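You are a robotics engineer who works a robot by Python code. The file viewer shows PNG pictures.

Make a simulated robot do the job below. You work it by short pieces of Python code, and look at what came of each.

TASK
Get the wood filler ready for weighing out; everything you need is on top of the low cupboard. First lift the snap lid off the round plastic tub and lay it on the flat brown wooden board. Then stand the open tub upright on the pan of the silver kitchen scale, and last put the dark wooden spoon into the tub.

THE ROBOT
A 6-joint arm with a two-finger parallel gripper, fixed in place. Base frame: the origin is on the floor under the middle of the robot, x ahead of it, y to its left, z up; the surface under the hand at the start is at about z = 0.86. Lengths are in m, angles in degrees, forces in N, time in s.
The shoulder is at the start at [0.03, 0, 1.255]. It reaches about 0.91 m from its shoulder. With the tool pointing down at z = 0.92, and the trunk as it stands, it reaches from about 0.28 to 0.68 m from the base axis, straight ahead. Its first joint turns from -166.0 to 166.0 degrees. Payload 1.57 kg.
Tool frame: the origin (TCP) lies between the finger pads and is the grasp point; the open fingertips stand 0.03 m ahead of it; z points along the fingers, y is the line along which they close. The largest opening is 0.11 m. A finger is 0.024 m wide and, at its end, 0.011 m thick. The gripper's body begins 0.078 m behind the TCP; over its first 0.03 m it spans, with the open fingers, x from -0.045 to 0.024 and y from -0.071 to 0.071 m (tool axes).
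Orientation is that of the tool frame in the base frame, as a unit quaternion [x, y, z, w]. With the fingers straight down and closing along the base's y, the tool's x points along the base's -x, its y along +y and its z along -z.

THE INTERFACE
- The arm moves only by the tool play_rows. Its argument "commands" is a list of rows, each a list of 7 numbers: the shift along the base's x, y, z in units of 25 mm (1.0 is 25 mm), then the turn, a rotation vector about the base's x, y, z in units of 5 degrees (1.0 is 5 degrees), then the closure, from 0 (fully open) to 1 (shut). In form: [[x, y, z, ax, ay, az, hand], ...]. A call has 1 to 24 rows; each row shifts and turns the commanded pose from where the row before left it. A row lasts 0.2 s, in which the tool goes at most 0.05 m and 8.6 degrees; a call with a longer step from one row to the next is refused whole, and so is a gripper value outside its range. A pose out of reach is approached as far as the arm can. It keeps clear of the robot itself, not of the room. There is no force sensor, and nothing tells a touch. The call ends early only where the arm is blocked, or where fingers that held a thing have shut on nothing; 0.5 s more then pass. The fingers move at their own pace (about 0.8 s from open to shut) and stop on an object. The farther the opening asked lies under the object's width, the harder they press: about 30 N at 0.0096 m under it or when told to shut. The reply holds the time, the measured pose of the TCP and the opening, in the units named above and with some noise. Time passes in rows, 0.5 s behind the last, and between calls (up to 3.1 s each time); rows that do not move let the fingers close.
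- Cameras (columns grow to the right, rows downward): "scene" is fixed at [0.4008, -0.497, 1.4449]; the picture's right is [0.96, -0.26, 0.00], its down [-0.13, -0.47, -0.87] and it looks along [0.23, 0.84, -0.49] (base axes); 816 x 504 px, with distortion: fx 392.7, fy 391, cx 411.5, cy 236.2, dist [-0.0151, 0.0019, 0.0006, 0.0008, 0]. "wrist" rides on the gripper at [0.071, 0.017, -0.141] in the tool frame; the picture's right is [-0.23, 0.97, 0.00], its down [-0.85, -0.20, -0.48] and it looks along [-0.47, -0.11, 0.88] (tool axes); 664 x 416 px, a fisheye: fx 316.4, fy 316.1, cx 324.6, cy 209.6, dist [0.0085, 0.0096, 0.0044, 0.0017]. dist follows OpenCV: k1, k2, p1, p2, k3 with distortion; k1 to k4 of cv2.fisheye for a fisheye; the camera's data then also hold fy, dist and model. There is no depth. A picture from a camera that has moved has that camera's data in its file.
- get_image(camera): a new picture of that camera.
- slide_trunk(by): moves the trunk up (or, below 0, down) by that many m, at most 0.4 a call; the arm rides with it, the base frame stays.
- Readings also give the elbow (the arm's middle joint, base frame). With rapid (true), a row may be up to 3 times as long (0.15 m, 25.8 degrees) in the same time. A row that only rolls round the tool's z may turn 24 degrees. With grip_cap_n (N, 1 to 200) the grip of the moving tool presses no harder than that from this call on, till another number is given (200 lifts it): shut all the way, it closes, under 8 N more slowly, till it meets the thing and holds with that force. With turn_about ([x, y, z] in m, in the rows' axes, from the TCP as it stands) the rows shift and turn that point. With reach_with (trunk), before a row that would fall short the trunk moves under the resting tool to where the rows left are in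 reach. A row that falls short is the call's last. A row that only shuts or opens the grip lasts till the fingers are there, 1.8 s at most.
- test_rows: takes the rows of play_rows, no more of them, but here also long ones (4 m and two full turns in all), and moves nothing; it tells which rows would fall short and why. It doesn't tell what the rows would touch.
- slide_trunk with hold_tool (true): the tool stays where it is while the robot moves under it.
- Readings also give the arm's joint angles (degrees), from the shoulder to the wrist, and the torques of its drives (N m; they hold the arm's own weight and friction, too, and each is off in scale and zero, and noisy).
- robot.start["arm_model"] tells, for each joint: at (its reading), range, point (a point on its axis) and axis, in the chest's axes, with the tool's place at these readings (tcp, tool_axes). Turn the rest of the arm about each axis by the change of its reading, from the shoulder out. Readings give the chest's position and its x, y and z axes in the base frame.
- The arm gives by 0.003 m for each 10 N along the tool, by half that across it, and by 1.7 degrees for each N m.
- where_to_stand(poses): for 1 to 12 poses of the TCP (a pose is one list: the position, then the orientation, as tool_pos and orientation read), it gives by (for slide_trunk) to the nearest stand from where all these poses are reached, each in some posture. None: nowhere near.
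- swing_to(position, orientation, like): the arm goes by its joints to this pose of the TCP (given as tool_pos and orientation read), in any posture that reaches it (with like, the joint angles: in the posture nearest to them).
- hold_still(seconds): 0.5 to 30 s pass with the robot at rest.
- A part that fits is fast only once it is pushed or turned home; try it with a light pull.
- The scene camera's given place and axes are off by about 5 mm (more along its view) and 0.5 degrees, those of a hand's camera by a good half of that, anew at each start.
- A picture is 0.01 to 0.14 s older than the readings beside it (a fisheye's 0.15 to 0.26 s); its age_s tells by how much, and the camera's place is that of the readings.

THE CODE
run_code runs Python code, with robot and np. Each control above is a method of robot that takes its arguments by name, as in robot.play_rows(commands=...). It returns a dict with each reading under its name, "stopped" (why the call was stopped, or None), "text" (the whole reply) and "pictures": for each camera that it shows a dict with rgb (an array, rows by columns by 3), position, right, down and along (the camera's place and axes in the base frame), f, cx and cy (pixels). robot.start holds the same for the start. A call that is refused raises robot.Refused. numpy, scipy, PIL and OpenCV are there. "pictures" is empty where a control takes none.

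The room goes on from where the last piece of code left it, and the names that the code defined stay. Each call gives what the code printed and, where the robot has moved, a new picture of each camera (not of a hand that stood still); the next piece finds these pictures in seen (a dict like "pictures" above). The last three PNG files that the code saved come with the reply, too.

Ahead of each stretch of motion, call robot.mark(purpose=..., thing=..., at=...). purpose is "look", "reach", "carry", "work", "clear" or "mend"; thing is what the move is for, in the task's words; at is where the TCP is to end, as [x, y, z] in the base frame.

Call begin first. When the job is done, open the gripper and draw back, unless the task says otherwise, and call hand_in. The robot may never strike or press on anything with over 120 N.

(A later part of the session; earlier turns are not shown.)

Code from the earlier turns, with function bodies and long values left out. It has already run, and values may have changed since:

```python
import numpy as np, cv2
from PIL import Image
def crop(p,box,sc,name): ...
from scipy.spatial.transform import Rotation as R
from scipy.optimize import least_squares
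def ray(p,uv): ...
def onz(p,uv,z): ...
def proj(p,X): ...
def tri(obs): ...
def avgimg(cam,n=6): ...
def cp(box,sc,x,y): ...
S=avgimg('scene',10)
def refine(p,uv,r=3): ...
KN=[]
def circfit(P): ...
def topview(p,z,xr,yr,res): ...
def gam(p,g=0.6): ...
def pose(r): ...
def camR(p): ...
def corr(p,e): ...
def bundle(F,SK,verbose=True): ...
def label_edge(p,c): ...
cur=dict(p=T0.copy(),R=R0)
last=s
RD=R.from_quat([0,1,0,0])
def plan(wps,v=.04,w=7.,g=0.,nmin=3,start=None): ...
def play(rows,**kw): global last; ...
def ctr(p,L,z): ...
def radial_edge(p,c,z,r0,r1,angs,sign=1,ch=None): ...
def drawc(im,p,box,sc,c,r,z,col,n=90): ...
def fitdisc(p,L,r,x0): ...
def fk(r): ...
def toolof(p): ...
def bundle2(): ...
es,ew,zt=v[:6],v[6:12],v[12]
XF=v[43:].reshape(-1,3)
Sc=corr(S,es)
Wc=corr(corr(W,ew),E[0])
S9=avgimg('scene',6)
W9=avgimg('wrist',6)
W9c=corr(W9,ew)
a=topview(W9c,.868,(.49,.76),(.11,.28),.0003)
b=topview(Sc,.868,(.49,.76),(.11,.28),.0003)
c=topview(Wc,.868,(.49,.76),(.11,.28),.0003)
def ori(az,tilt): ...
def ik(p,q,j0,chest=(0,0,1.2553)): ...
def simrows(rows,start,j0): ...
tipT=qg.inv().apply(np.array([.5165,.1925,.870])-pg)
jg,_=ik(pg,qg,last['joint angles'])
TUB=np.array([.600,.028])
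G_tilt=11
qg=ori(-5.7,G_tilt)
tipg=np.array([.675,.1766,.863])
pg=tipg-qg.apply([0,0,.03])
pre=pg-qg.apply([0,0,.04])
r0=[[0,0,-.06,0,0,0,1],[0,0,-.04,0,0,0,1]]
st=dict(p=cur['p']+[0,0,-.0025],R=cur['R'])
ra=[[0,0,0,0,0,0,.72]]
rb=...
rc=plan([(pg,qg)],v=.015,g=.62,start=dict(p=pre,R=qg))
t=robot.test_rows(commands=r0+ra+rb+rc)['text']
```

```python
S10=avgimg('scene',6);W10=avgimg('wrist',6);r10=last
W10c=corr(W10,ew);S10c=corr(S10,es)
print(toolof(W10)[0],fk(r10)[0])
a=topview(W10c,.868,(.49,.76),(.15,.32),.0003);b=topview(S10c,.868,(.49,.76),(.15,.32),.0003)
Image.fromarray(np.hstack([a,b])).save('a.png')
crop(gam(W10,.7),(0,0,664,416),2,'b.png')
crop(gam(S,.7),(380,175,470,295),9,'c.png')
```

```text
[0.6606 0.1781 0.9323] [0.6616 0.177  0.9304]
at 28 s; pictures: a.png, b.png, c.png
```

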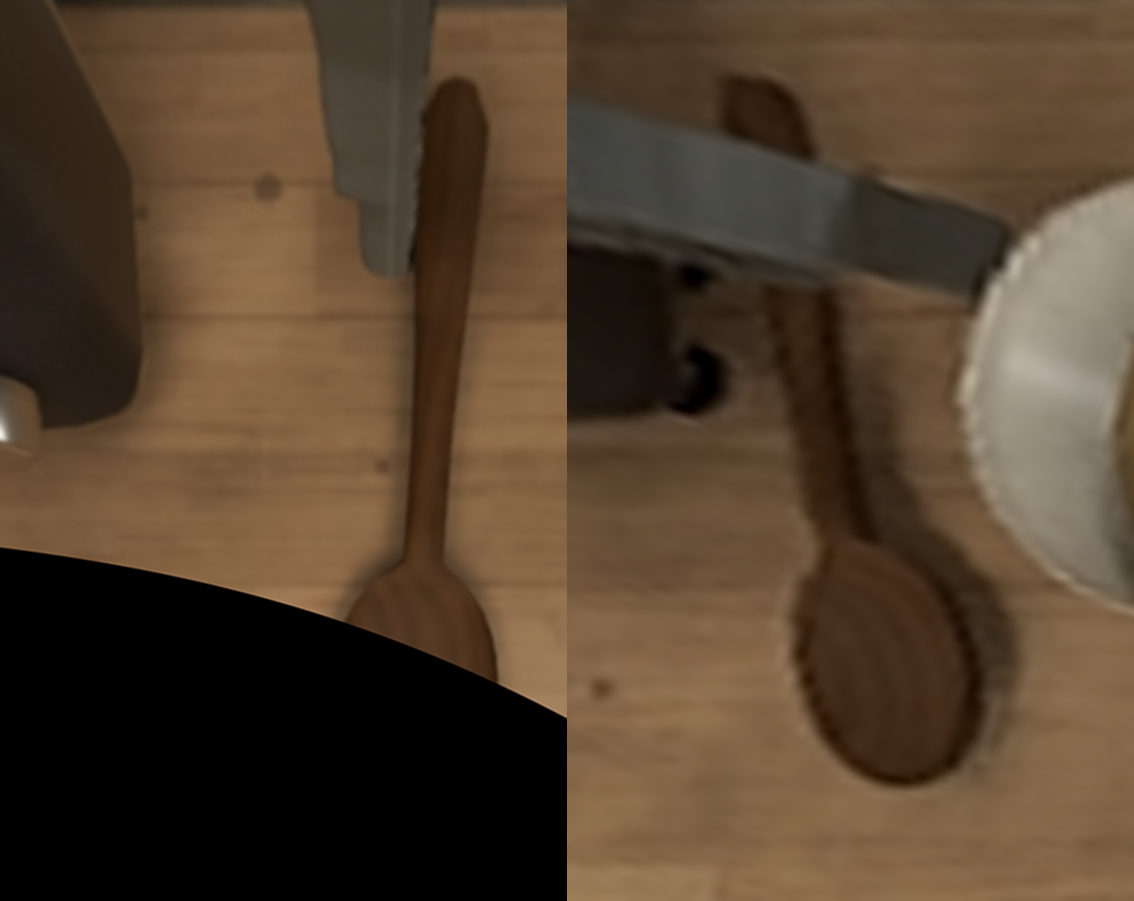

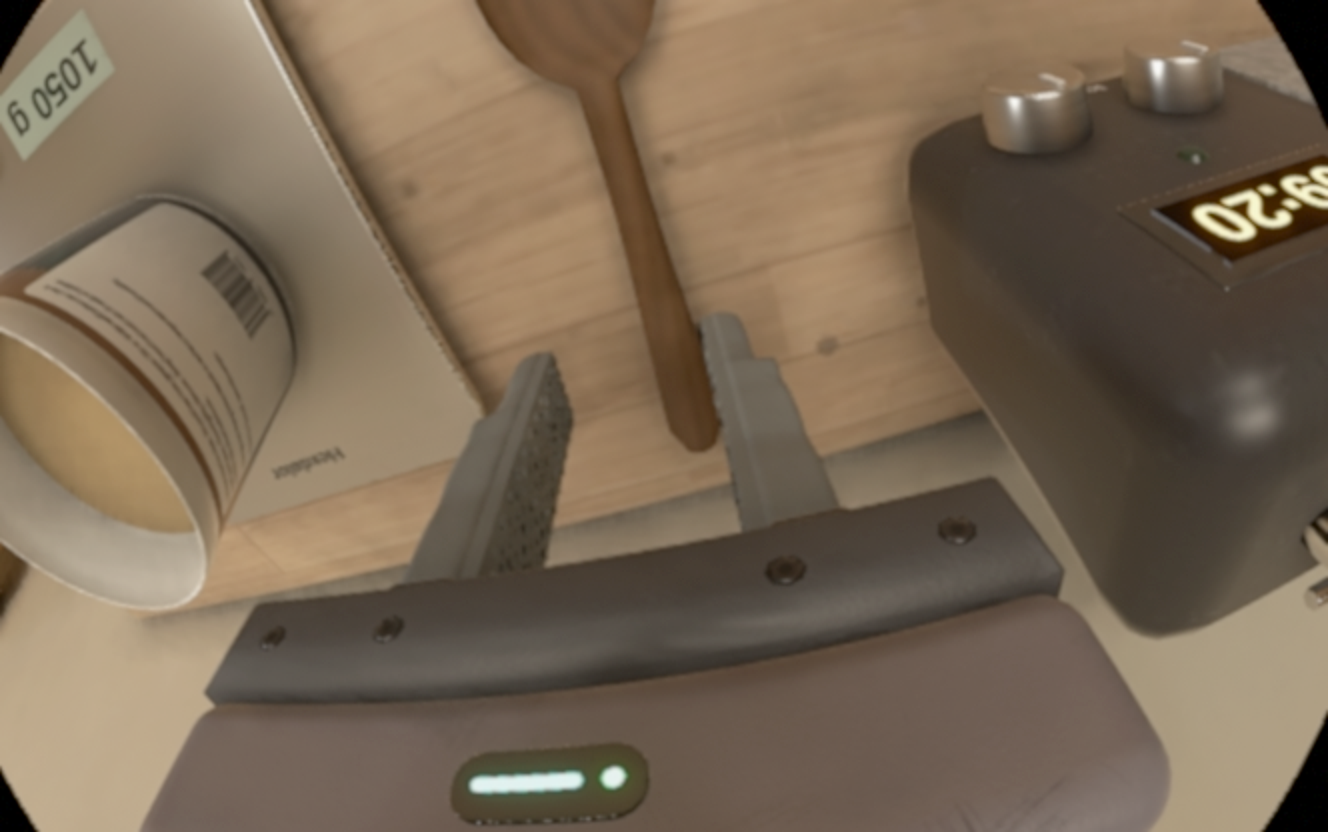

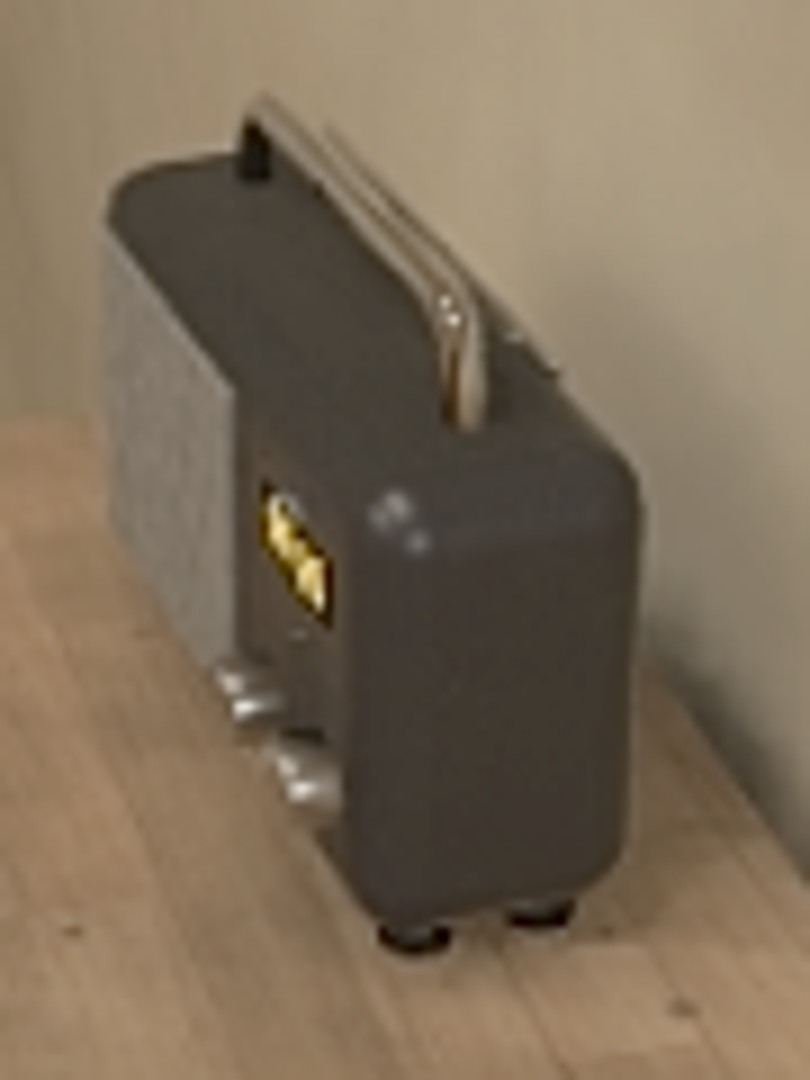

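```python
for i in range(3):
    a=robot.get_image(camera='scene');b=robot.get_image(camera='wrist')
    print(a['pictures']['scene']['age_s'],b['pictures']['wrist']['age_s'],{k:v for k,v in a.items() if k!='pictures'})
Sn=a['pictures']['scene'];Wn=b['pictures']['wrist']
print({k:v for k,v in Sn.items() if k!='rgb'});print({k:v for k,v in Wn.items() if k!='rgb'})
print(np.abs(Sn['rgb'].astype(int)-S10['rgb']).mean(),np.abs(Wn['rgb'].astype(int)-W10['rgb']).mean())
box=(360,240,510,340)
Image.fromarray(np.vstack([cv2.resize(gam(p,.8)[box[1]:box[3],box[0]:box[2]],None,fx=6,fy=6,interpolation=cv2.INTER_CUBIC) for p in (S9,Sn)])).save('a.png')
crop(Wn,(0,0,664,416),2,'b.png')
```

```text
0.065 0.224 {'stopped': None, 'text': 'taken', 'taken': ''}
0.065 0.224 {'stopped': None, 'text': 'taken', 'taken': ''}
0.065 0.224 {'stopped': None, 'text': 'taken', 'taken': ''}
{'position': array([ 0.4008, -0.497 ,  1.4449]), 'right': array([ 0.9649, -0.2625,  0.    ]), 'down': array([-0.1278, -0.4697, -0.8736]), 'along': array([ 0.2293,  0.8429, -0.4867]), 'f': 392.7, 'cx': 411.5, 'cy': 236.2, 'fy': 391.0, 'dist': array([-0.0151,  0.0019,  0.0006,  0.0008,  0.    ]), 'model': 'radial', 'age_s': 0.065}
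{'position': array([0.567 , 0.2041, 1.0565]), 'right': array([0.3199, 0.9465, 0.0413]), 'down': array([ 0.7273, -0.2733,  0.6296]), 'along': array([ 0.6072, -0.1715, -0.7758]), 'f': 316.4, 'cx': 324.6, 'cy': 209.6, 'fy': 316.1, 'dist': array([0.0085, 0.0096, 0.0044, 0.0017]), 'model': 'fisheye', 'age_s': 0.224}
0.6200283354082373 7.12002577618165
at 28 s; pictures: a.png, b.png
```

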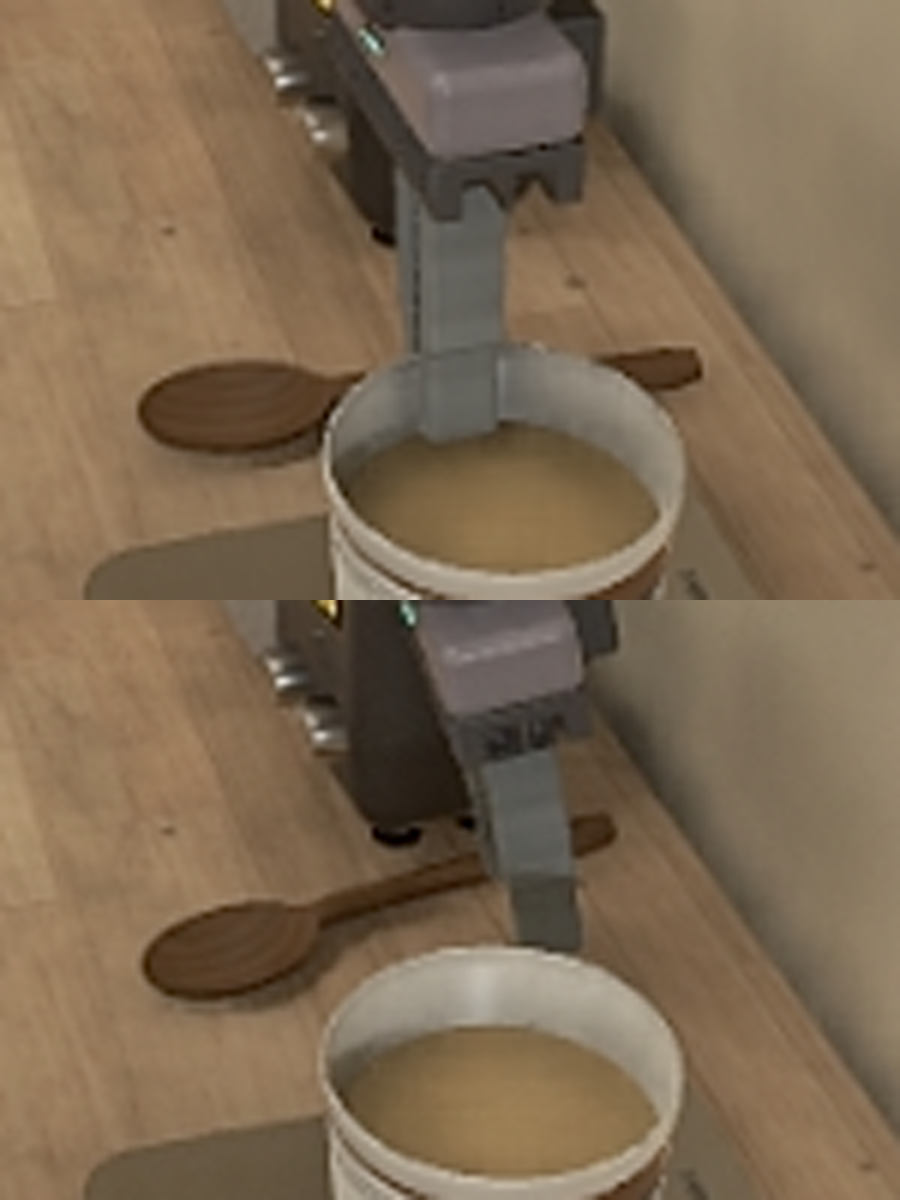

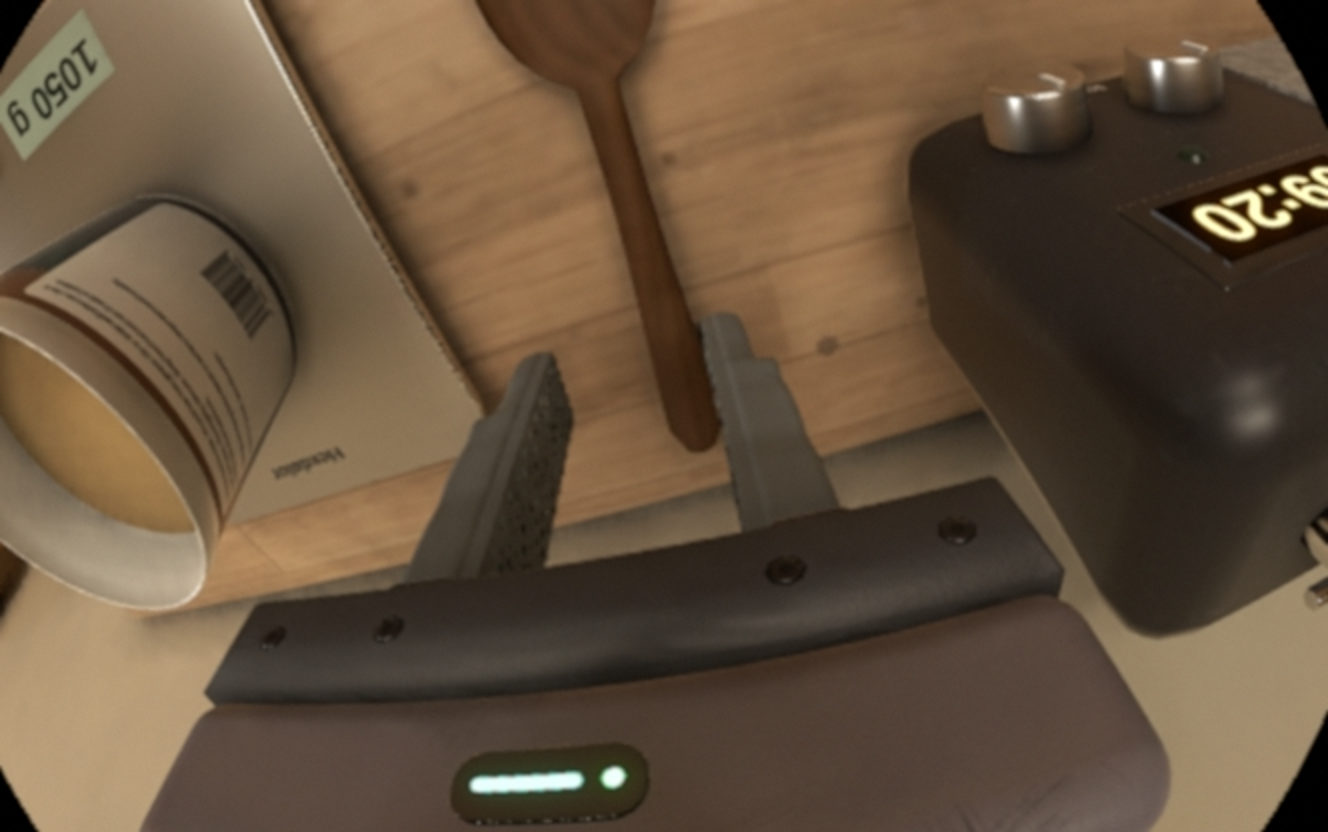

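```python
last=robot.hold_still(seconds=.5);print(last['text'])
S11=avgimg('scene',6);W11=avgimg('wrist',6);r11=last
W11c=corr(W11,ew);S11c=corr(S11,es)
print(toolof(W11)[0],fk(r11)[0])
a=topview(W11c,.868,(.49,.76),(.15,.32),.0003);b=topview(S11c,.868,(.49,.76),(.15,.32),.0003)
Image.fromarray(np.hstack([a,b])).save('a.png')
crop(gam(W11,.7),(0,0,664,416),2,'b.png')
```

```text
time: 28.4
tool_pos: [0.6604, 0.1769, 0.9303]
orientation: [0.05, 0.994, -0.005, 0.094]
opening: 0.0421
joint angles: [-17.3, 71.7, 0.0, 54.5, -19.7, 51.3, 13.6]
joint torques: [0.35, -23.58, -0.2, -6.45, -0.01, -0.23, 0.05]
elbow: [0.3526, 0.1025, 1.3293]
trunk travel left (down, up): [-0.248, 0.342]
chest position: [0.0002, -0.0007, 1.2543]
chest axes: [[1.0, 0.0, 0.0], [0.0, 1.0, 0.0], [0.0, 0.0, 1.0]]
[0.6607 0.1782 0.9324] [0.6622 0.177  0.931 ]
at 28 s; pictures: scene, wrist, a.png, b.png
```

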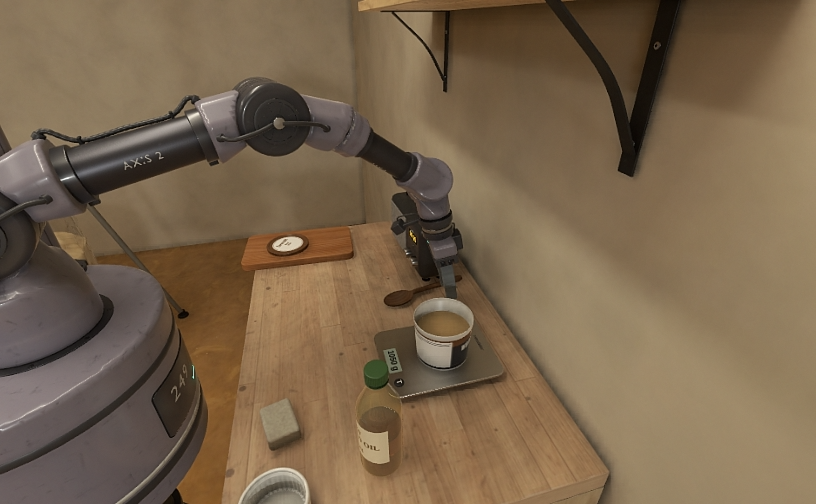

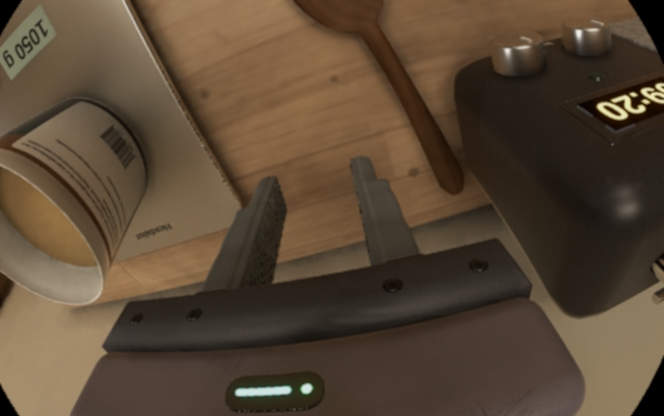

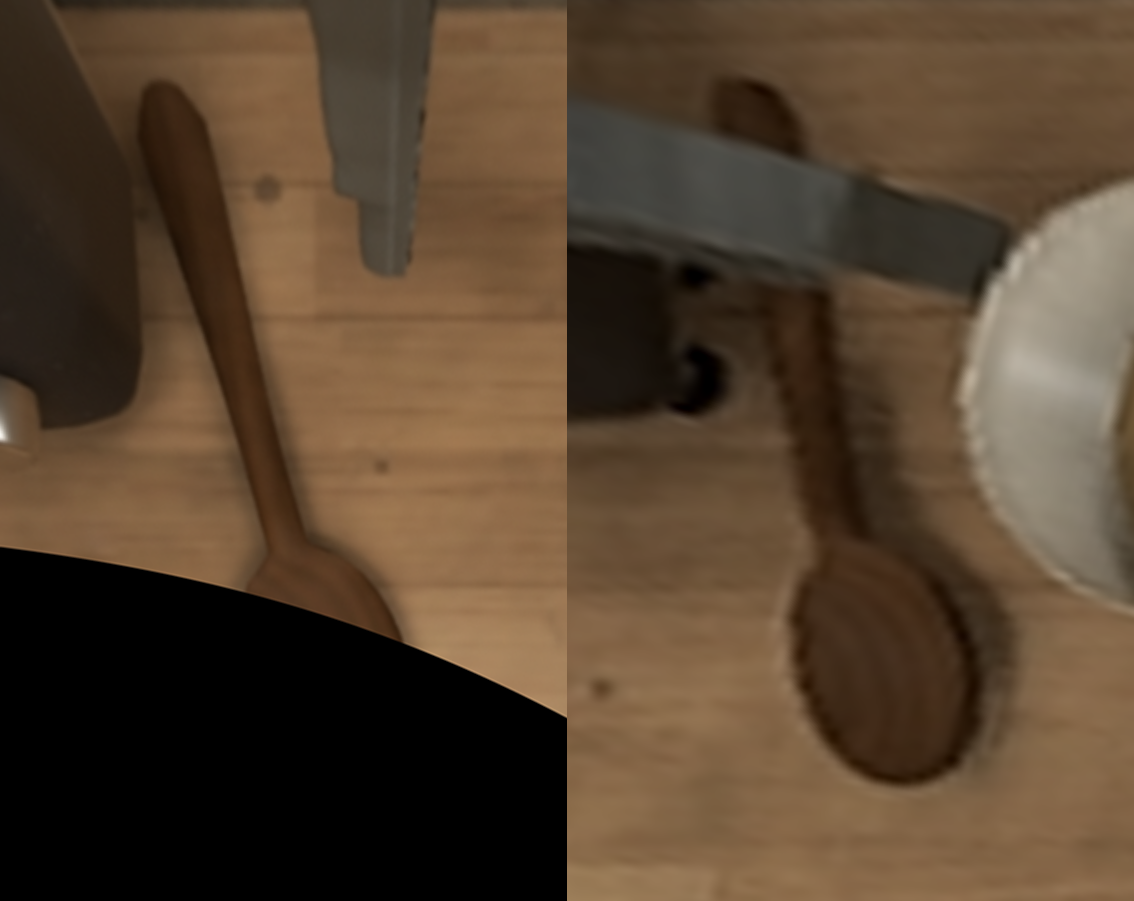

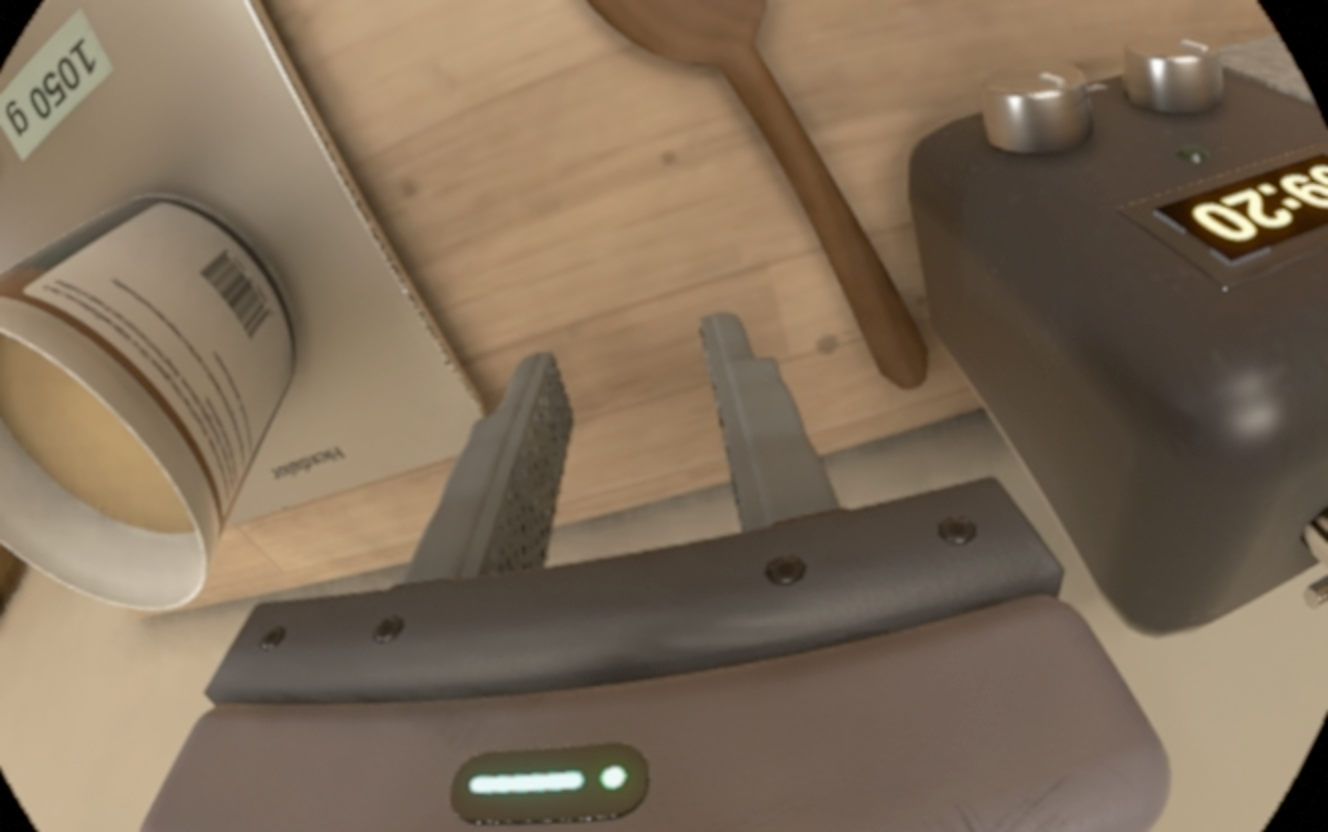

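```python
# gripper geometry in the tool frame
tW,qW=toolof(W11)
def in_tool(uv,x):
    o=qW.inv().apply(W11c['position']-tW);d=qW.inv().apply(ray(W11c,cp((0,0),2,*uv))[0]);return o+d*(x-o[0])/d[0]
for uv in [(995,478),(1061,570),(255,605),(207,692)]: print('rail',in_tool(uv,.024))
for uv in [(1070,603),(1168,760),(205,715)]: print('housing',in_tool(uv,.022))
for uv in [(702,318),(738,316),(755,358),(776,361),(836,508),(550,353),(522,360),(492,412),(474,424),(408,580)]: print('finger',in_tool(uv,.012))
# radio: rounded box fitted to silhouettes
def sdf_box(P,v):
    c=np.array([v[0],v[1],0]);Q=R.from_euler('z',-v[2]).apply(P-c)
    lo=np.array([0,0,v[4]]);hi=np.array([v[3],v[7],v[5]]);r=v[6]
    q=np.abs(Q-(lo+hi)/2)-((hi-lo)/2-r)
    return np.linalg.norm(np.maximum(q,0),axis=-1)+np.minimum(q.max(-1),0)-r
sil=[(W11c,[cp((0,0),2,*q) for q in [(910,170),(925,138),(965,120),(918,250),(932,325),(985,410),(1050,510),(1115,610),(1160,636),(1240,607),(1300,575)]]),
     (W9c,[cp((0,0),2,*q) for q in [(1106,360),(1106,425),(1150,490),(1200,555),(1245,610),(1275,622),(1320,606),(1150,286)]]),
     (Sc,[cp((380,175),9,*q) for q in [(642,520),(636,680),(626,850),(600,890),(480,912),(375,915),(625,465),(590,425),(108,215),(112,500),(135,172),(200,155),(160,600)]])]
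def f(v):
    out=[]
    for p,uvs in sil:
        for d in ray(p,uvs):
            ts=np.arange(.05,1.4,.001) if p is Sc else np.arange(.05,.5,.0005)
            out.append(sdf_box(p['position']+ts[:,None]*d,v).min())
    return np.array(out)
so=least_squares(f,[.632,.278,0,.08,.866,1.02,.015,.23],x_scale=.01,diff_step=None);RB=so.x;print(RB,np.degrees(RB[2]),(so.fun*1000).round(1))
print('knob1',tri([(W11c,cp((0,0),2,1032,80)),(W9c,cp((0,0),2,1208,268))]),'knob2',tri([(W11c,cp((0,0),2,1170,46)),(W9c,cp((0,0),2,1287,254))]))
# spoon handle edges
pl=onz(W11c,[cp((0,0),2,*q) for q in [(735,85),(790,180),(835,275),(878,365)]],.867);pr=onz(W11c,[cp((0,0),2,*q) for q in [(765,68),(822,162),(878,255),(926,345)]],.867)
print((pl+pr)/2,np.linalg.norm(pl-pr,axis=1))
crop(gam(S11,.8),(375,255,475,315),12,'a.png')
```

```text
rail [ 0.024   0.0537 -0.0812]
rail [ 0.024   0.0535 -0.0984]
rail [ 0.024  -0.0518 -0.0809]
rail [ 0.024  -0.0509 -0.0985]
housing [ 0.022   0.0534 -0.1014]
housing [ 0.022   0.0535 -0.1212]
housing [ 0.022  -0.0516 -0.1009]
finger [0.012  0.0225 0.0267]
finger [0.012  0.0321 0.0224]
finger [ 0.012   0.0323 -0.0066]
finger [ 0.012   0.0365 -0.0105]
finger [ 0.012   0.036  -0.0651]
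finger [ 0.012  -0.0215  0.0259]
finger [ 0.012  -0.03    0.0256]
finger [ 0.012  -0.0321 -0.0052]
finger [ 0.012  -0.0358 -0.0097]
finger [ 0.012  -0.0347 -0.0644]
[0.6279 0.2693 0.0722 0.0849 0.8699 1.0135 0.0204 0.2575] 4.137502134354769 [-0.3  0.5 -0.   0.3  0.2  0.8  0.4 -0.3  1.   0.6  0.9 -0.9 -2.6 -1.1
  0.3 -0.  -0.3 -0.9 -0.1 -0.   0.5  1.1  2.3 -0.1 -0.4 -1.2 -0.8 -0.7
  0.6 -0.2  0.4  0.2]
knob1 (array([0.6086, 0.2973, 0.917 ]), [0.0001, 0.0001]) knob2 (array([0.6037, 0.3372, 0.9233]), [0.0004, 0.0004])
[[0.6034 0.2361 0.867 ]
 [0.6372 0.2454 0.867 ]
 [0.6751 0.2558 0.867 ]
 [0.7187 0.2685 0.867 ]] [0.0102 0.0117 0.0167 0.0206]
at 28 s; pictures: a.png
```

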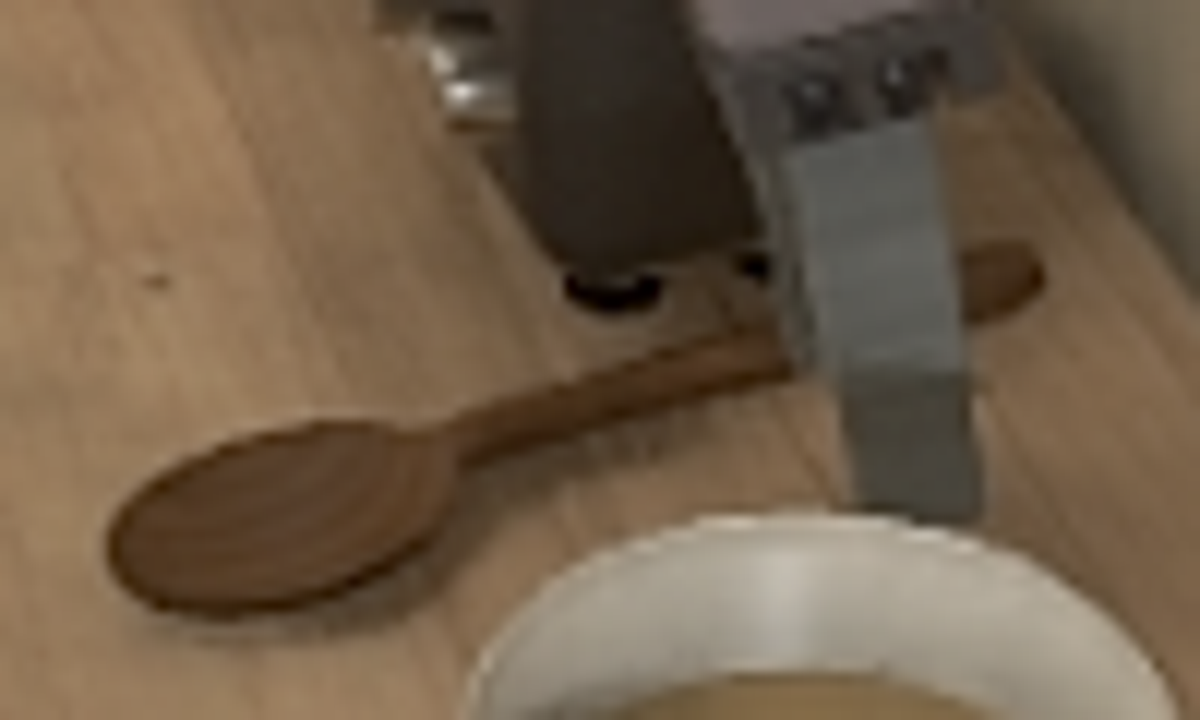

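```python
SAZ=15.6;su=np.array([np.cos(np.radians(SAZ)),np.sin(np.radians(SAZ)),0]);sv=np.array([-su[1],su[0],0])
print('tip',onz(S11c,[cp((375,255),12,108,562)],.870))
stip=np.array([.6372,.2456,0])-su*.1163;print(stip)
def boxpts(lo,hi,st=.004):
    ax=[np.linspace(l,h,max(2,int(round((h-l)/st))+1)) for l,h in zip(lo,hi)]
    P=np.stack(np.meshgrid(*ax,indexing='ij'),-1).reshape(-1,3)
    return P[(np.isclose(P,lo)|np.isclose(P,hi)).any(1)]
def cyl(r,z0,z1): return np.array([[r*np.cos(a),r*np.sin(a),z] for a in np.linspace(0,6.28,30) for z in np.linspace(z0,z1,12)])
BODY=np.vstack([boxpts([-.024,-.054,-.128],[.024,.054,-.078]),boxpts([-.045,-.03,-.125],[-.024,.03,-.085]),cyl(.036,-.125,-.18),cyl(.046,-.18,-.29),boxpts([.05,-.005,-.175],[.10,.04,-.13])])
BOXW=boxpts([-.045,-.054,-.125],[-.024,.054,-.085])
def fingers(o):
    a=np.vstack([boxpts([-.012,o/2,-.007],[.012,o/2+.011,.03],.003),boxpts([-.012,o/2,-.078],[.012,o/2+.016,-.007])]);return np.vstack([a,a*[1,-1,1]])
def d_radio(P):
    d=sdf_box(P,RB)
    for k in([.616,.298,.918],[.612,.338,.921]): d=np.minimum(d,np.linalg.norm(P-k,axis=-1)-.016)
    q=np.abs(P-[.662,.40,1.03])-[.014,.105,.025];return np.minimum(d,np.linalg.norm(np.maximum(q,0),axis=-1))
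def grasp(sg,pitch,roll,zlow=.8612):
    q=R.from_rotvec(su*roll,degrees=True)*ori(SAZ,pitch);zz=q.apply([0,0,1])
    c=stip+su*sg+[0,0,.868]
    low=q.apply(fingers(.012))[:,2].min();k=(.868-(zlow-low))/zz[2]
    return c-zz*k,q
ZS=.8765
def d_tub(P):
    r=np.linalg.norm(P[:,:2]-TUB,axis=1);z=P[:,2]-ZS
    zc=np.clip(z,0,.09);return np.hypot(r-(.048+.0055*zc/.09),z-zc)-.002
for sg in(.10,.108,.116):
  for pitch in(18,22,26,30):
    for roll in(0,6):
        p,q=grasp(sg,pitch,roll)
        a=d_radio(p-sv*.002+q.apply(fingers(.026))).min();b=d_radio(p+q.apply(BODY)).min();bw=d_radio(p+q.apply(BOXW)).min()
        tT=q.inv().apply(stip+[0,0,.869]-p);rel=R.from_euler('z',-SAZ,degrees=True)*q;o=[]
        for ang in(46,52):
            q2=R.from_euler('y',-ang,degrees=True)*rel;p2=np.r_[TUB+[-.040,0],ZS+.005]-q2.apply(tT)
            Fp=p2+q2.apply(fingers(.022));o+=[d_tub(Fp).min(),d_tub(p2+q2.apply(BODY)).min(),Fp[:,2].min()-ZS-.058]
        print(sg,pitch,roll,(np.array([a,b,bw])*1000).round(1),(np.array(o)*1000).round(1))
```

```text
tip [[0.5241 0.2174 0.87  ]]
[0.5252 0.2143 0.    ]
0.1 18 0 [15.9 11.1  9.1] [ 6.8 21.5  6.   3.  29.2 12.8]
0.1 18 6 [15.9 18.1  9.7] [ 3.8 23.4  5.3  0.9 31.  12. ]
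0.1 22 0 [16.4 19.4 17.8] [ 2.  20.8  6.2 -1.1 28.8 13. ]
0.1 22 6 [16.1 25.4 18.6] [-0.5 22.8  5.3 -1.5 30.7 12.1]
0.1 26 0 [16.7 27.9 26.6] [-1.9 20.5  6.3 -1.7 28.7 13.1]
0.1 26 6 [16.1 33.2 27.5] [-1.9 22.5  5.3 -1.8 30.7 12.1]
0.1 30 0 [16.8 36.5 35.4] [-1.8 20.6  6.4 -1.9 29.  13.2]
0.1 30 6 [16.3 41.4 36.5] [-1.9 22.7  5.3 -1.9 31.1 12.1]
0.108 18 0 [9.7 3.8 1.1] [ 2.6 20.5 11.8 10.4 26.9 19.1]
0.108 18 6 [10.1 12.3  1.7] [ 2.3 22.2 11.   7.9 28.7 18.3]
0.108 22 0 [10.3 11.8  9.8] [ 4.  17.9 11.9  5.7 25.8 19.3]
0.108 22 6 [10.4 18.9 10.6] [ 3.7 19.8 11.1  3.4 27.7 18.4]
0.108 26 0 [10.8 20.1 18.6] [ 3.7 17.  12.1  0.9 25.2 19.4]
0.108 26 6 [10.6 26.2 19.5] [ 1.2 19.  11.1 -0.7 27.2 18.4]
0.108 30 0 [11.1 28.7 27.4] [-1.4 16.7 12.1 -1.4 25.1 19.5]
0.108 30 6 [10.7 34.1 28.5] [-1.9 18.7 11.  -2.  27.1 18.4]
0.116 18 0 [ 4.4 -2.9 -6.9] [ 0.4 22.2 17.5 10.8 26.3 25.4]
0.116 18 6 [ 5.2  7.5 -6.2] [-0.  23.4 16.8 10.6 28.  24.6]
0.116 22 0 [4.9 4.4 1.8] [ 1.6 17.3 17.7 11.4 23.3 25.6]
0.116 22 6 [ 5.5 12.9  2.6] [ 1.1 18.9 16.8 10.5 25.2 24.7]
0.116 26 0 [ 5.5 12.5 10.6] [ 2.4 13.8 17.8  7.9 21.7 25.7]
0.116 26 6 [ 5.8 19.6 11.6] [ 2.2 15.7 16.8  5.6 23.7 24.7]
0.116 30 0 [ 5.9 21.  19.4] [ 3.3 12.6 17.9  2.7 21.1 25.8]
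0.116 30 6 [ 6.1 27.1 20.5] [ 2.4 14.7 16.8  0.9 23.2 24.7]
at 28 s; pictures: none, as the robot has not moved
```

```python
pg,qg=grasp(.109,21,3);print(pg,pg+qg.apply([0,0,.03]))
pre=pg-qg.apply([0,0,.028])-sv*.002
def check(rows,start=None,extra=None):
    st=start or cur;p,q=st['p'].copy(),st['R'];out=[]
    for r in rows:
        m=[]
        for k in range(3):
            p=p+np.array(r[:3])*.025/3;q=R.from_rotvec(np.array(r[3:6])*5/3,degrees=True)*q
            P=p+q.apply(np.vstack([BODY,fingers(max(.011,.11*(1-r[6])))]))
            e=[d_radio(P).min(),d_tub(P).min(),P[:,2].min()-zt]
            if extra is not None:
                X=p+q.apply(extra);e+=[d_radio(X).min(),d_tub(X).min(),X[:,2].min()-zt,.77-X[:,0].max()]
            m.append(e)
        out.append(np.min(m,0))
    return (np.array(out)*1000).round(0)
rows=plan([([.625,.205,.931],ori(6,17),.70),(pre,qg,.76)],v=.028,w=6.5,g=.62)
print(check(rows));simrows(rows,cur,last['joint angles'])
t=robot.test_rows(commands=rows+plan([(pg,qg)],v=.012,g=.76,start=dict(p=pre,R=qg)))['text'];print(t)
if 'every row' in t and check(rows).min()>12:
    robot.mark(purpose='reach',thing='dark wooden spoon',at=[float(x) for x in pg])
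    play(rows)
    S12=avgimg('scene',4);W12=avgimg('wrist',4);r12=last
    W12c=corr(W12,ew);S12c=corr(S12,es)
    a=topview(W12c,.868,(.49,.76),(.15,.32),.0003);b=topview(S12c,.868,(.49,.76),(.15,.32),.0003)
    for im in(a,b):
        for sg in(0,.075,.109,.16,.22):
            c=stip+su*sg;cv2.circle(im,(int((.32-c[1])/.0003),int((.76-c[0])/.0003)),4,(0,255,0),-1)
    Image.fromarray(np.hstack([a,b])).save('a.png')
    crop(gam(W12,.7),(0,0,664,416),2,'b.png')
```

```text
[0.6208 0.2396 0.8944] [0.6307 0.2439 0.8664]
[[37. 59. 41.]
 [30. 60. 40.]
 [26. 65. 40.]
 [23. 73. 35.]
 [16. 79. 30.]
 [14. 83. 28.]]
[0.6547 0.1814 0.9317] [-18.  70.   0.  59. -19.  47.  14.] 0.0
[0.6397 0.1907 0.9315] [-19.  66.   0.  68. -18.  38.  15.] 0.0
[0.6255 0.2043 0.931 ] [-21.  63.   0.  75. -17.  30.  16.] 0.0
[0.6164 0.2197 0.927 ] [-21.  62.   0.  79. -11.  22.   9.] 0.0
[0.6128 0.2301 0.9222] [-22.  63.   0.  81.  -5.  19.   3.] 0.0
[0.612  0.2336 0.9205] [-22.  63.   0.  81.  -2.  18.  -0.] 0.0
every row is in reach
time: 29.8
tool_pos: [0.6131, 0.2318, 0.9212]
orientation: [-0.129, 0.974, 0.048, 0.178]
opening: 0.0262
joint angles: [-21.7, 62.6, 0.0, 80.9, -3.3, 17.6, 1.2]
joint torques: [0.55, -21.43, 0.06, -5.65, 0.01, -0.47, 0.08]
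elbow: [0.3317, 0.1212, 1.3826]
joints allow a turn about the tool's z of: [170.0, -170.0]
trunk travel left (down, up): [-0.248, 0.342]
chest position: [0.0002, -0.0009, 1.2543]
chest axes: [[1.0, 0.0, 0.0], [0.0, 1.0, 0.0002], [0.0, -0.0002, 1.0]]
commanded [0.612  0.2336 0.9205] [-0.1287  0.9745  0.0502  0.177 ]
at 30 s; pictures: scene, wrist, a.png, b.png
```

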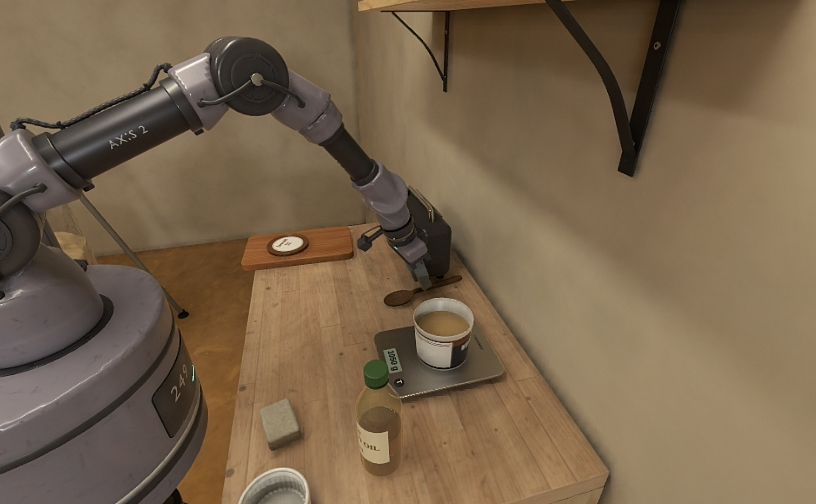

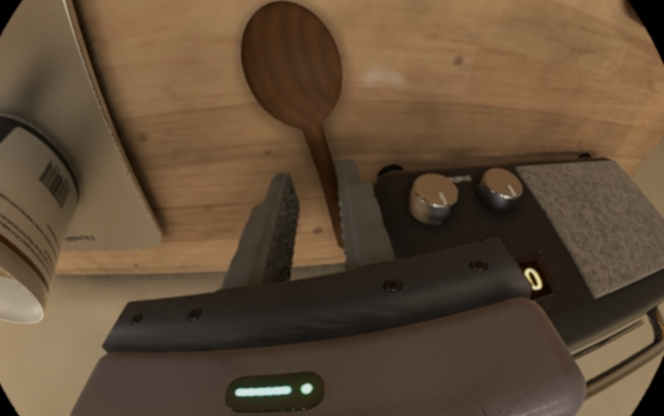

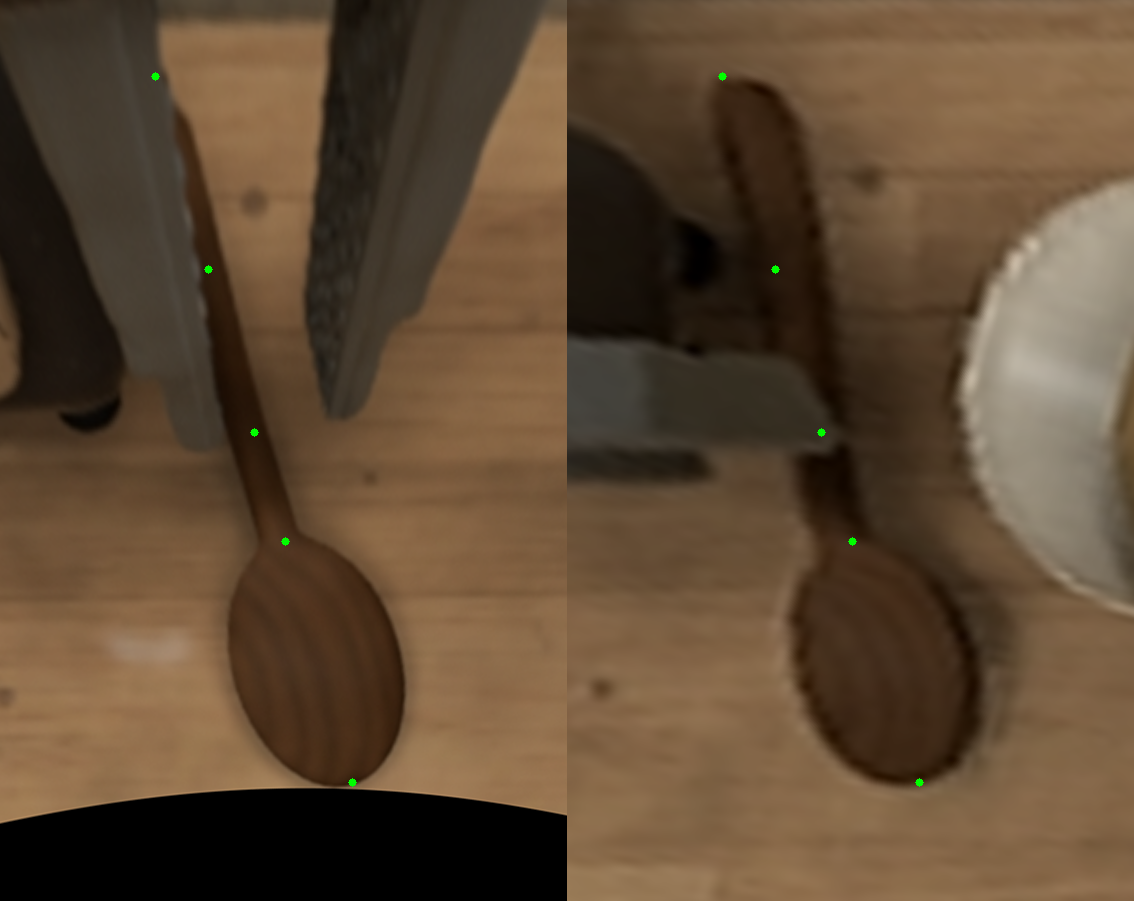

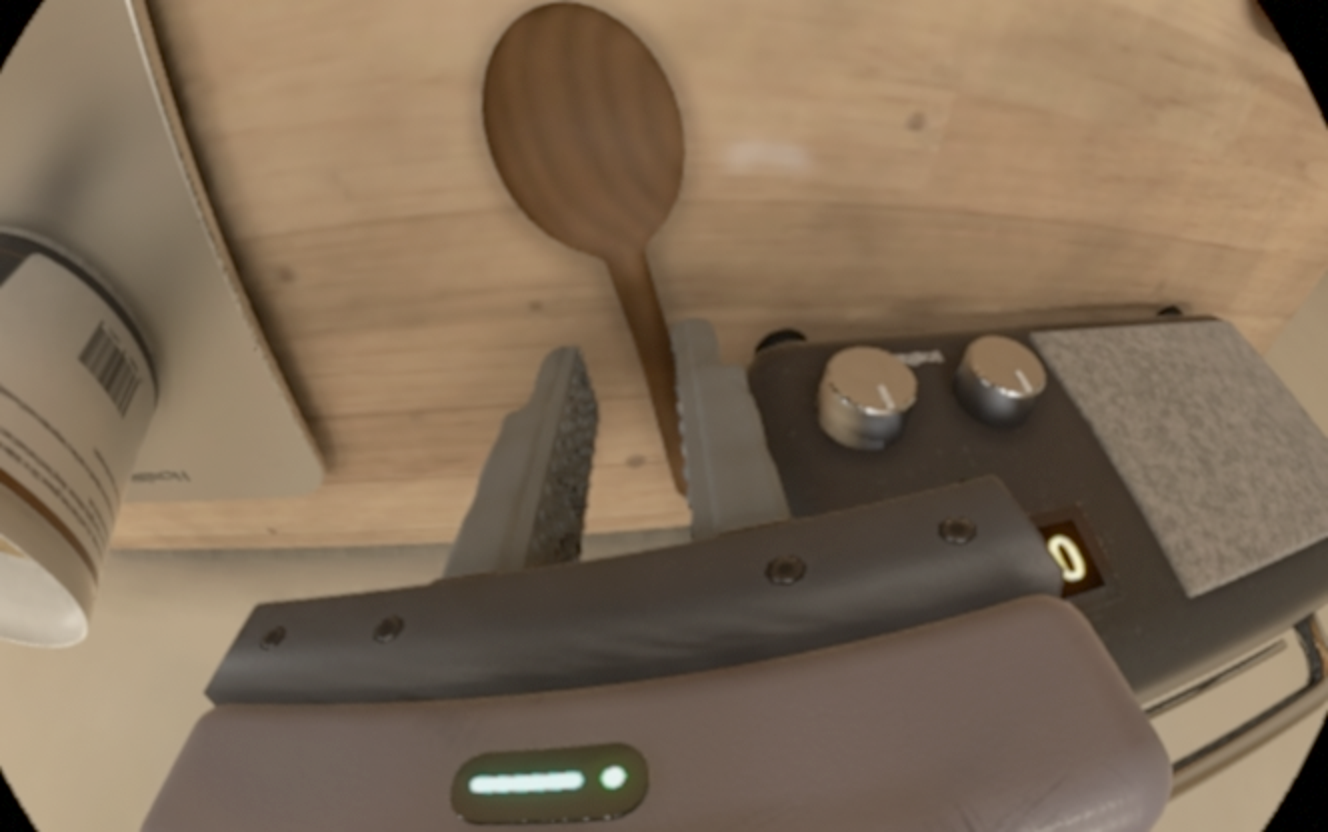

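```python
p=robot.get_image(camera='scene')['pictures']['scene']
dd=np.abs(p['rgb'][270:315,375:480].astype(int)-S12['rgb'][270:315,375:480]).max(2);print((dd>30).sum())
if (dd>30).sum()<10:
    robot.mark(purpose='reach',thing='dark wooden spoon',at=[float(x) for x in pg])
    rows=plan([(pg,qg)],v=.012,g=.76)+[[0,0,0,0,0,0,1]]
    play(rows,grip_cap_n=20)
    S13=avgimg('scene',4);W13=avgimg('wrist',4);r13=last
    crop(gam(W13,.7),(0,0,664,416),2,'b.png');crop(gam(S13,.7),(365,215,475,315),10,'a.png')
```

```text
0
time: 31.9
tool_pos: [0.6218, 0.2377, 0.8929]
orientation: [-0.13, 0.974, 0.051, 0.176]
opening: 0.013
joint angles: [-21.7, 67.6, 0.0, 75.5, -1.7, 18.3, -0.8]
joint torques: [-0.07, -22.28, -0.61, -5.31, -0.06, -0.47, 0.15]
elbow: [0.3374, 0.1224, 1.3514]
joints allow a turn about the tool's z of: [170.0, -170.0]
trunk travel left (down, up): [-0.248, 0.342]
chest position: [0.0002, -0.0007, 1.2543]
chest axes: [[1.0, 0.0, 0.0], [0.0, 1.0, 0.0], [0.0, 0.0, 1.0]]
commanded [0.6208 0.2396 0.8944] [-0.1287  0.9745  0.0502  0.177 ]
at 32 s; pictures: scene, wrist, b.png, a.png
```

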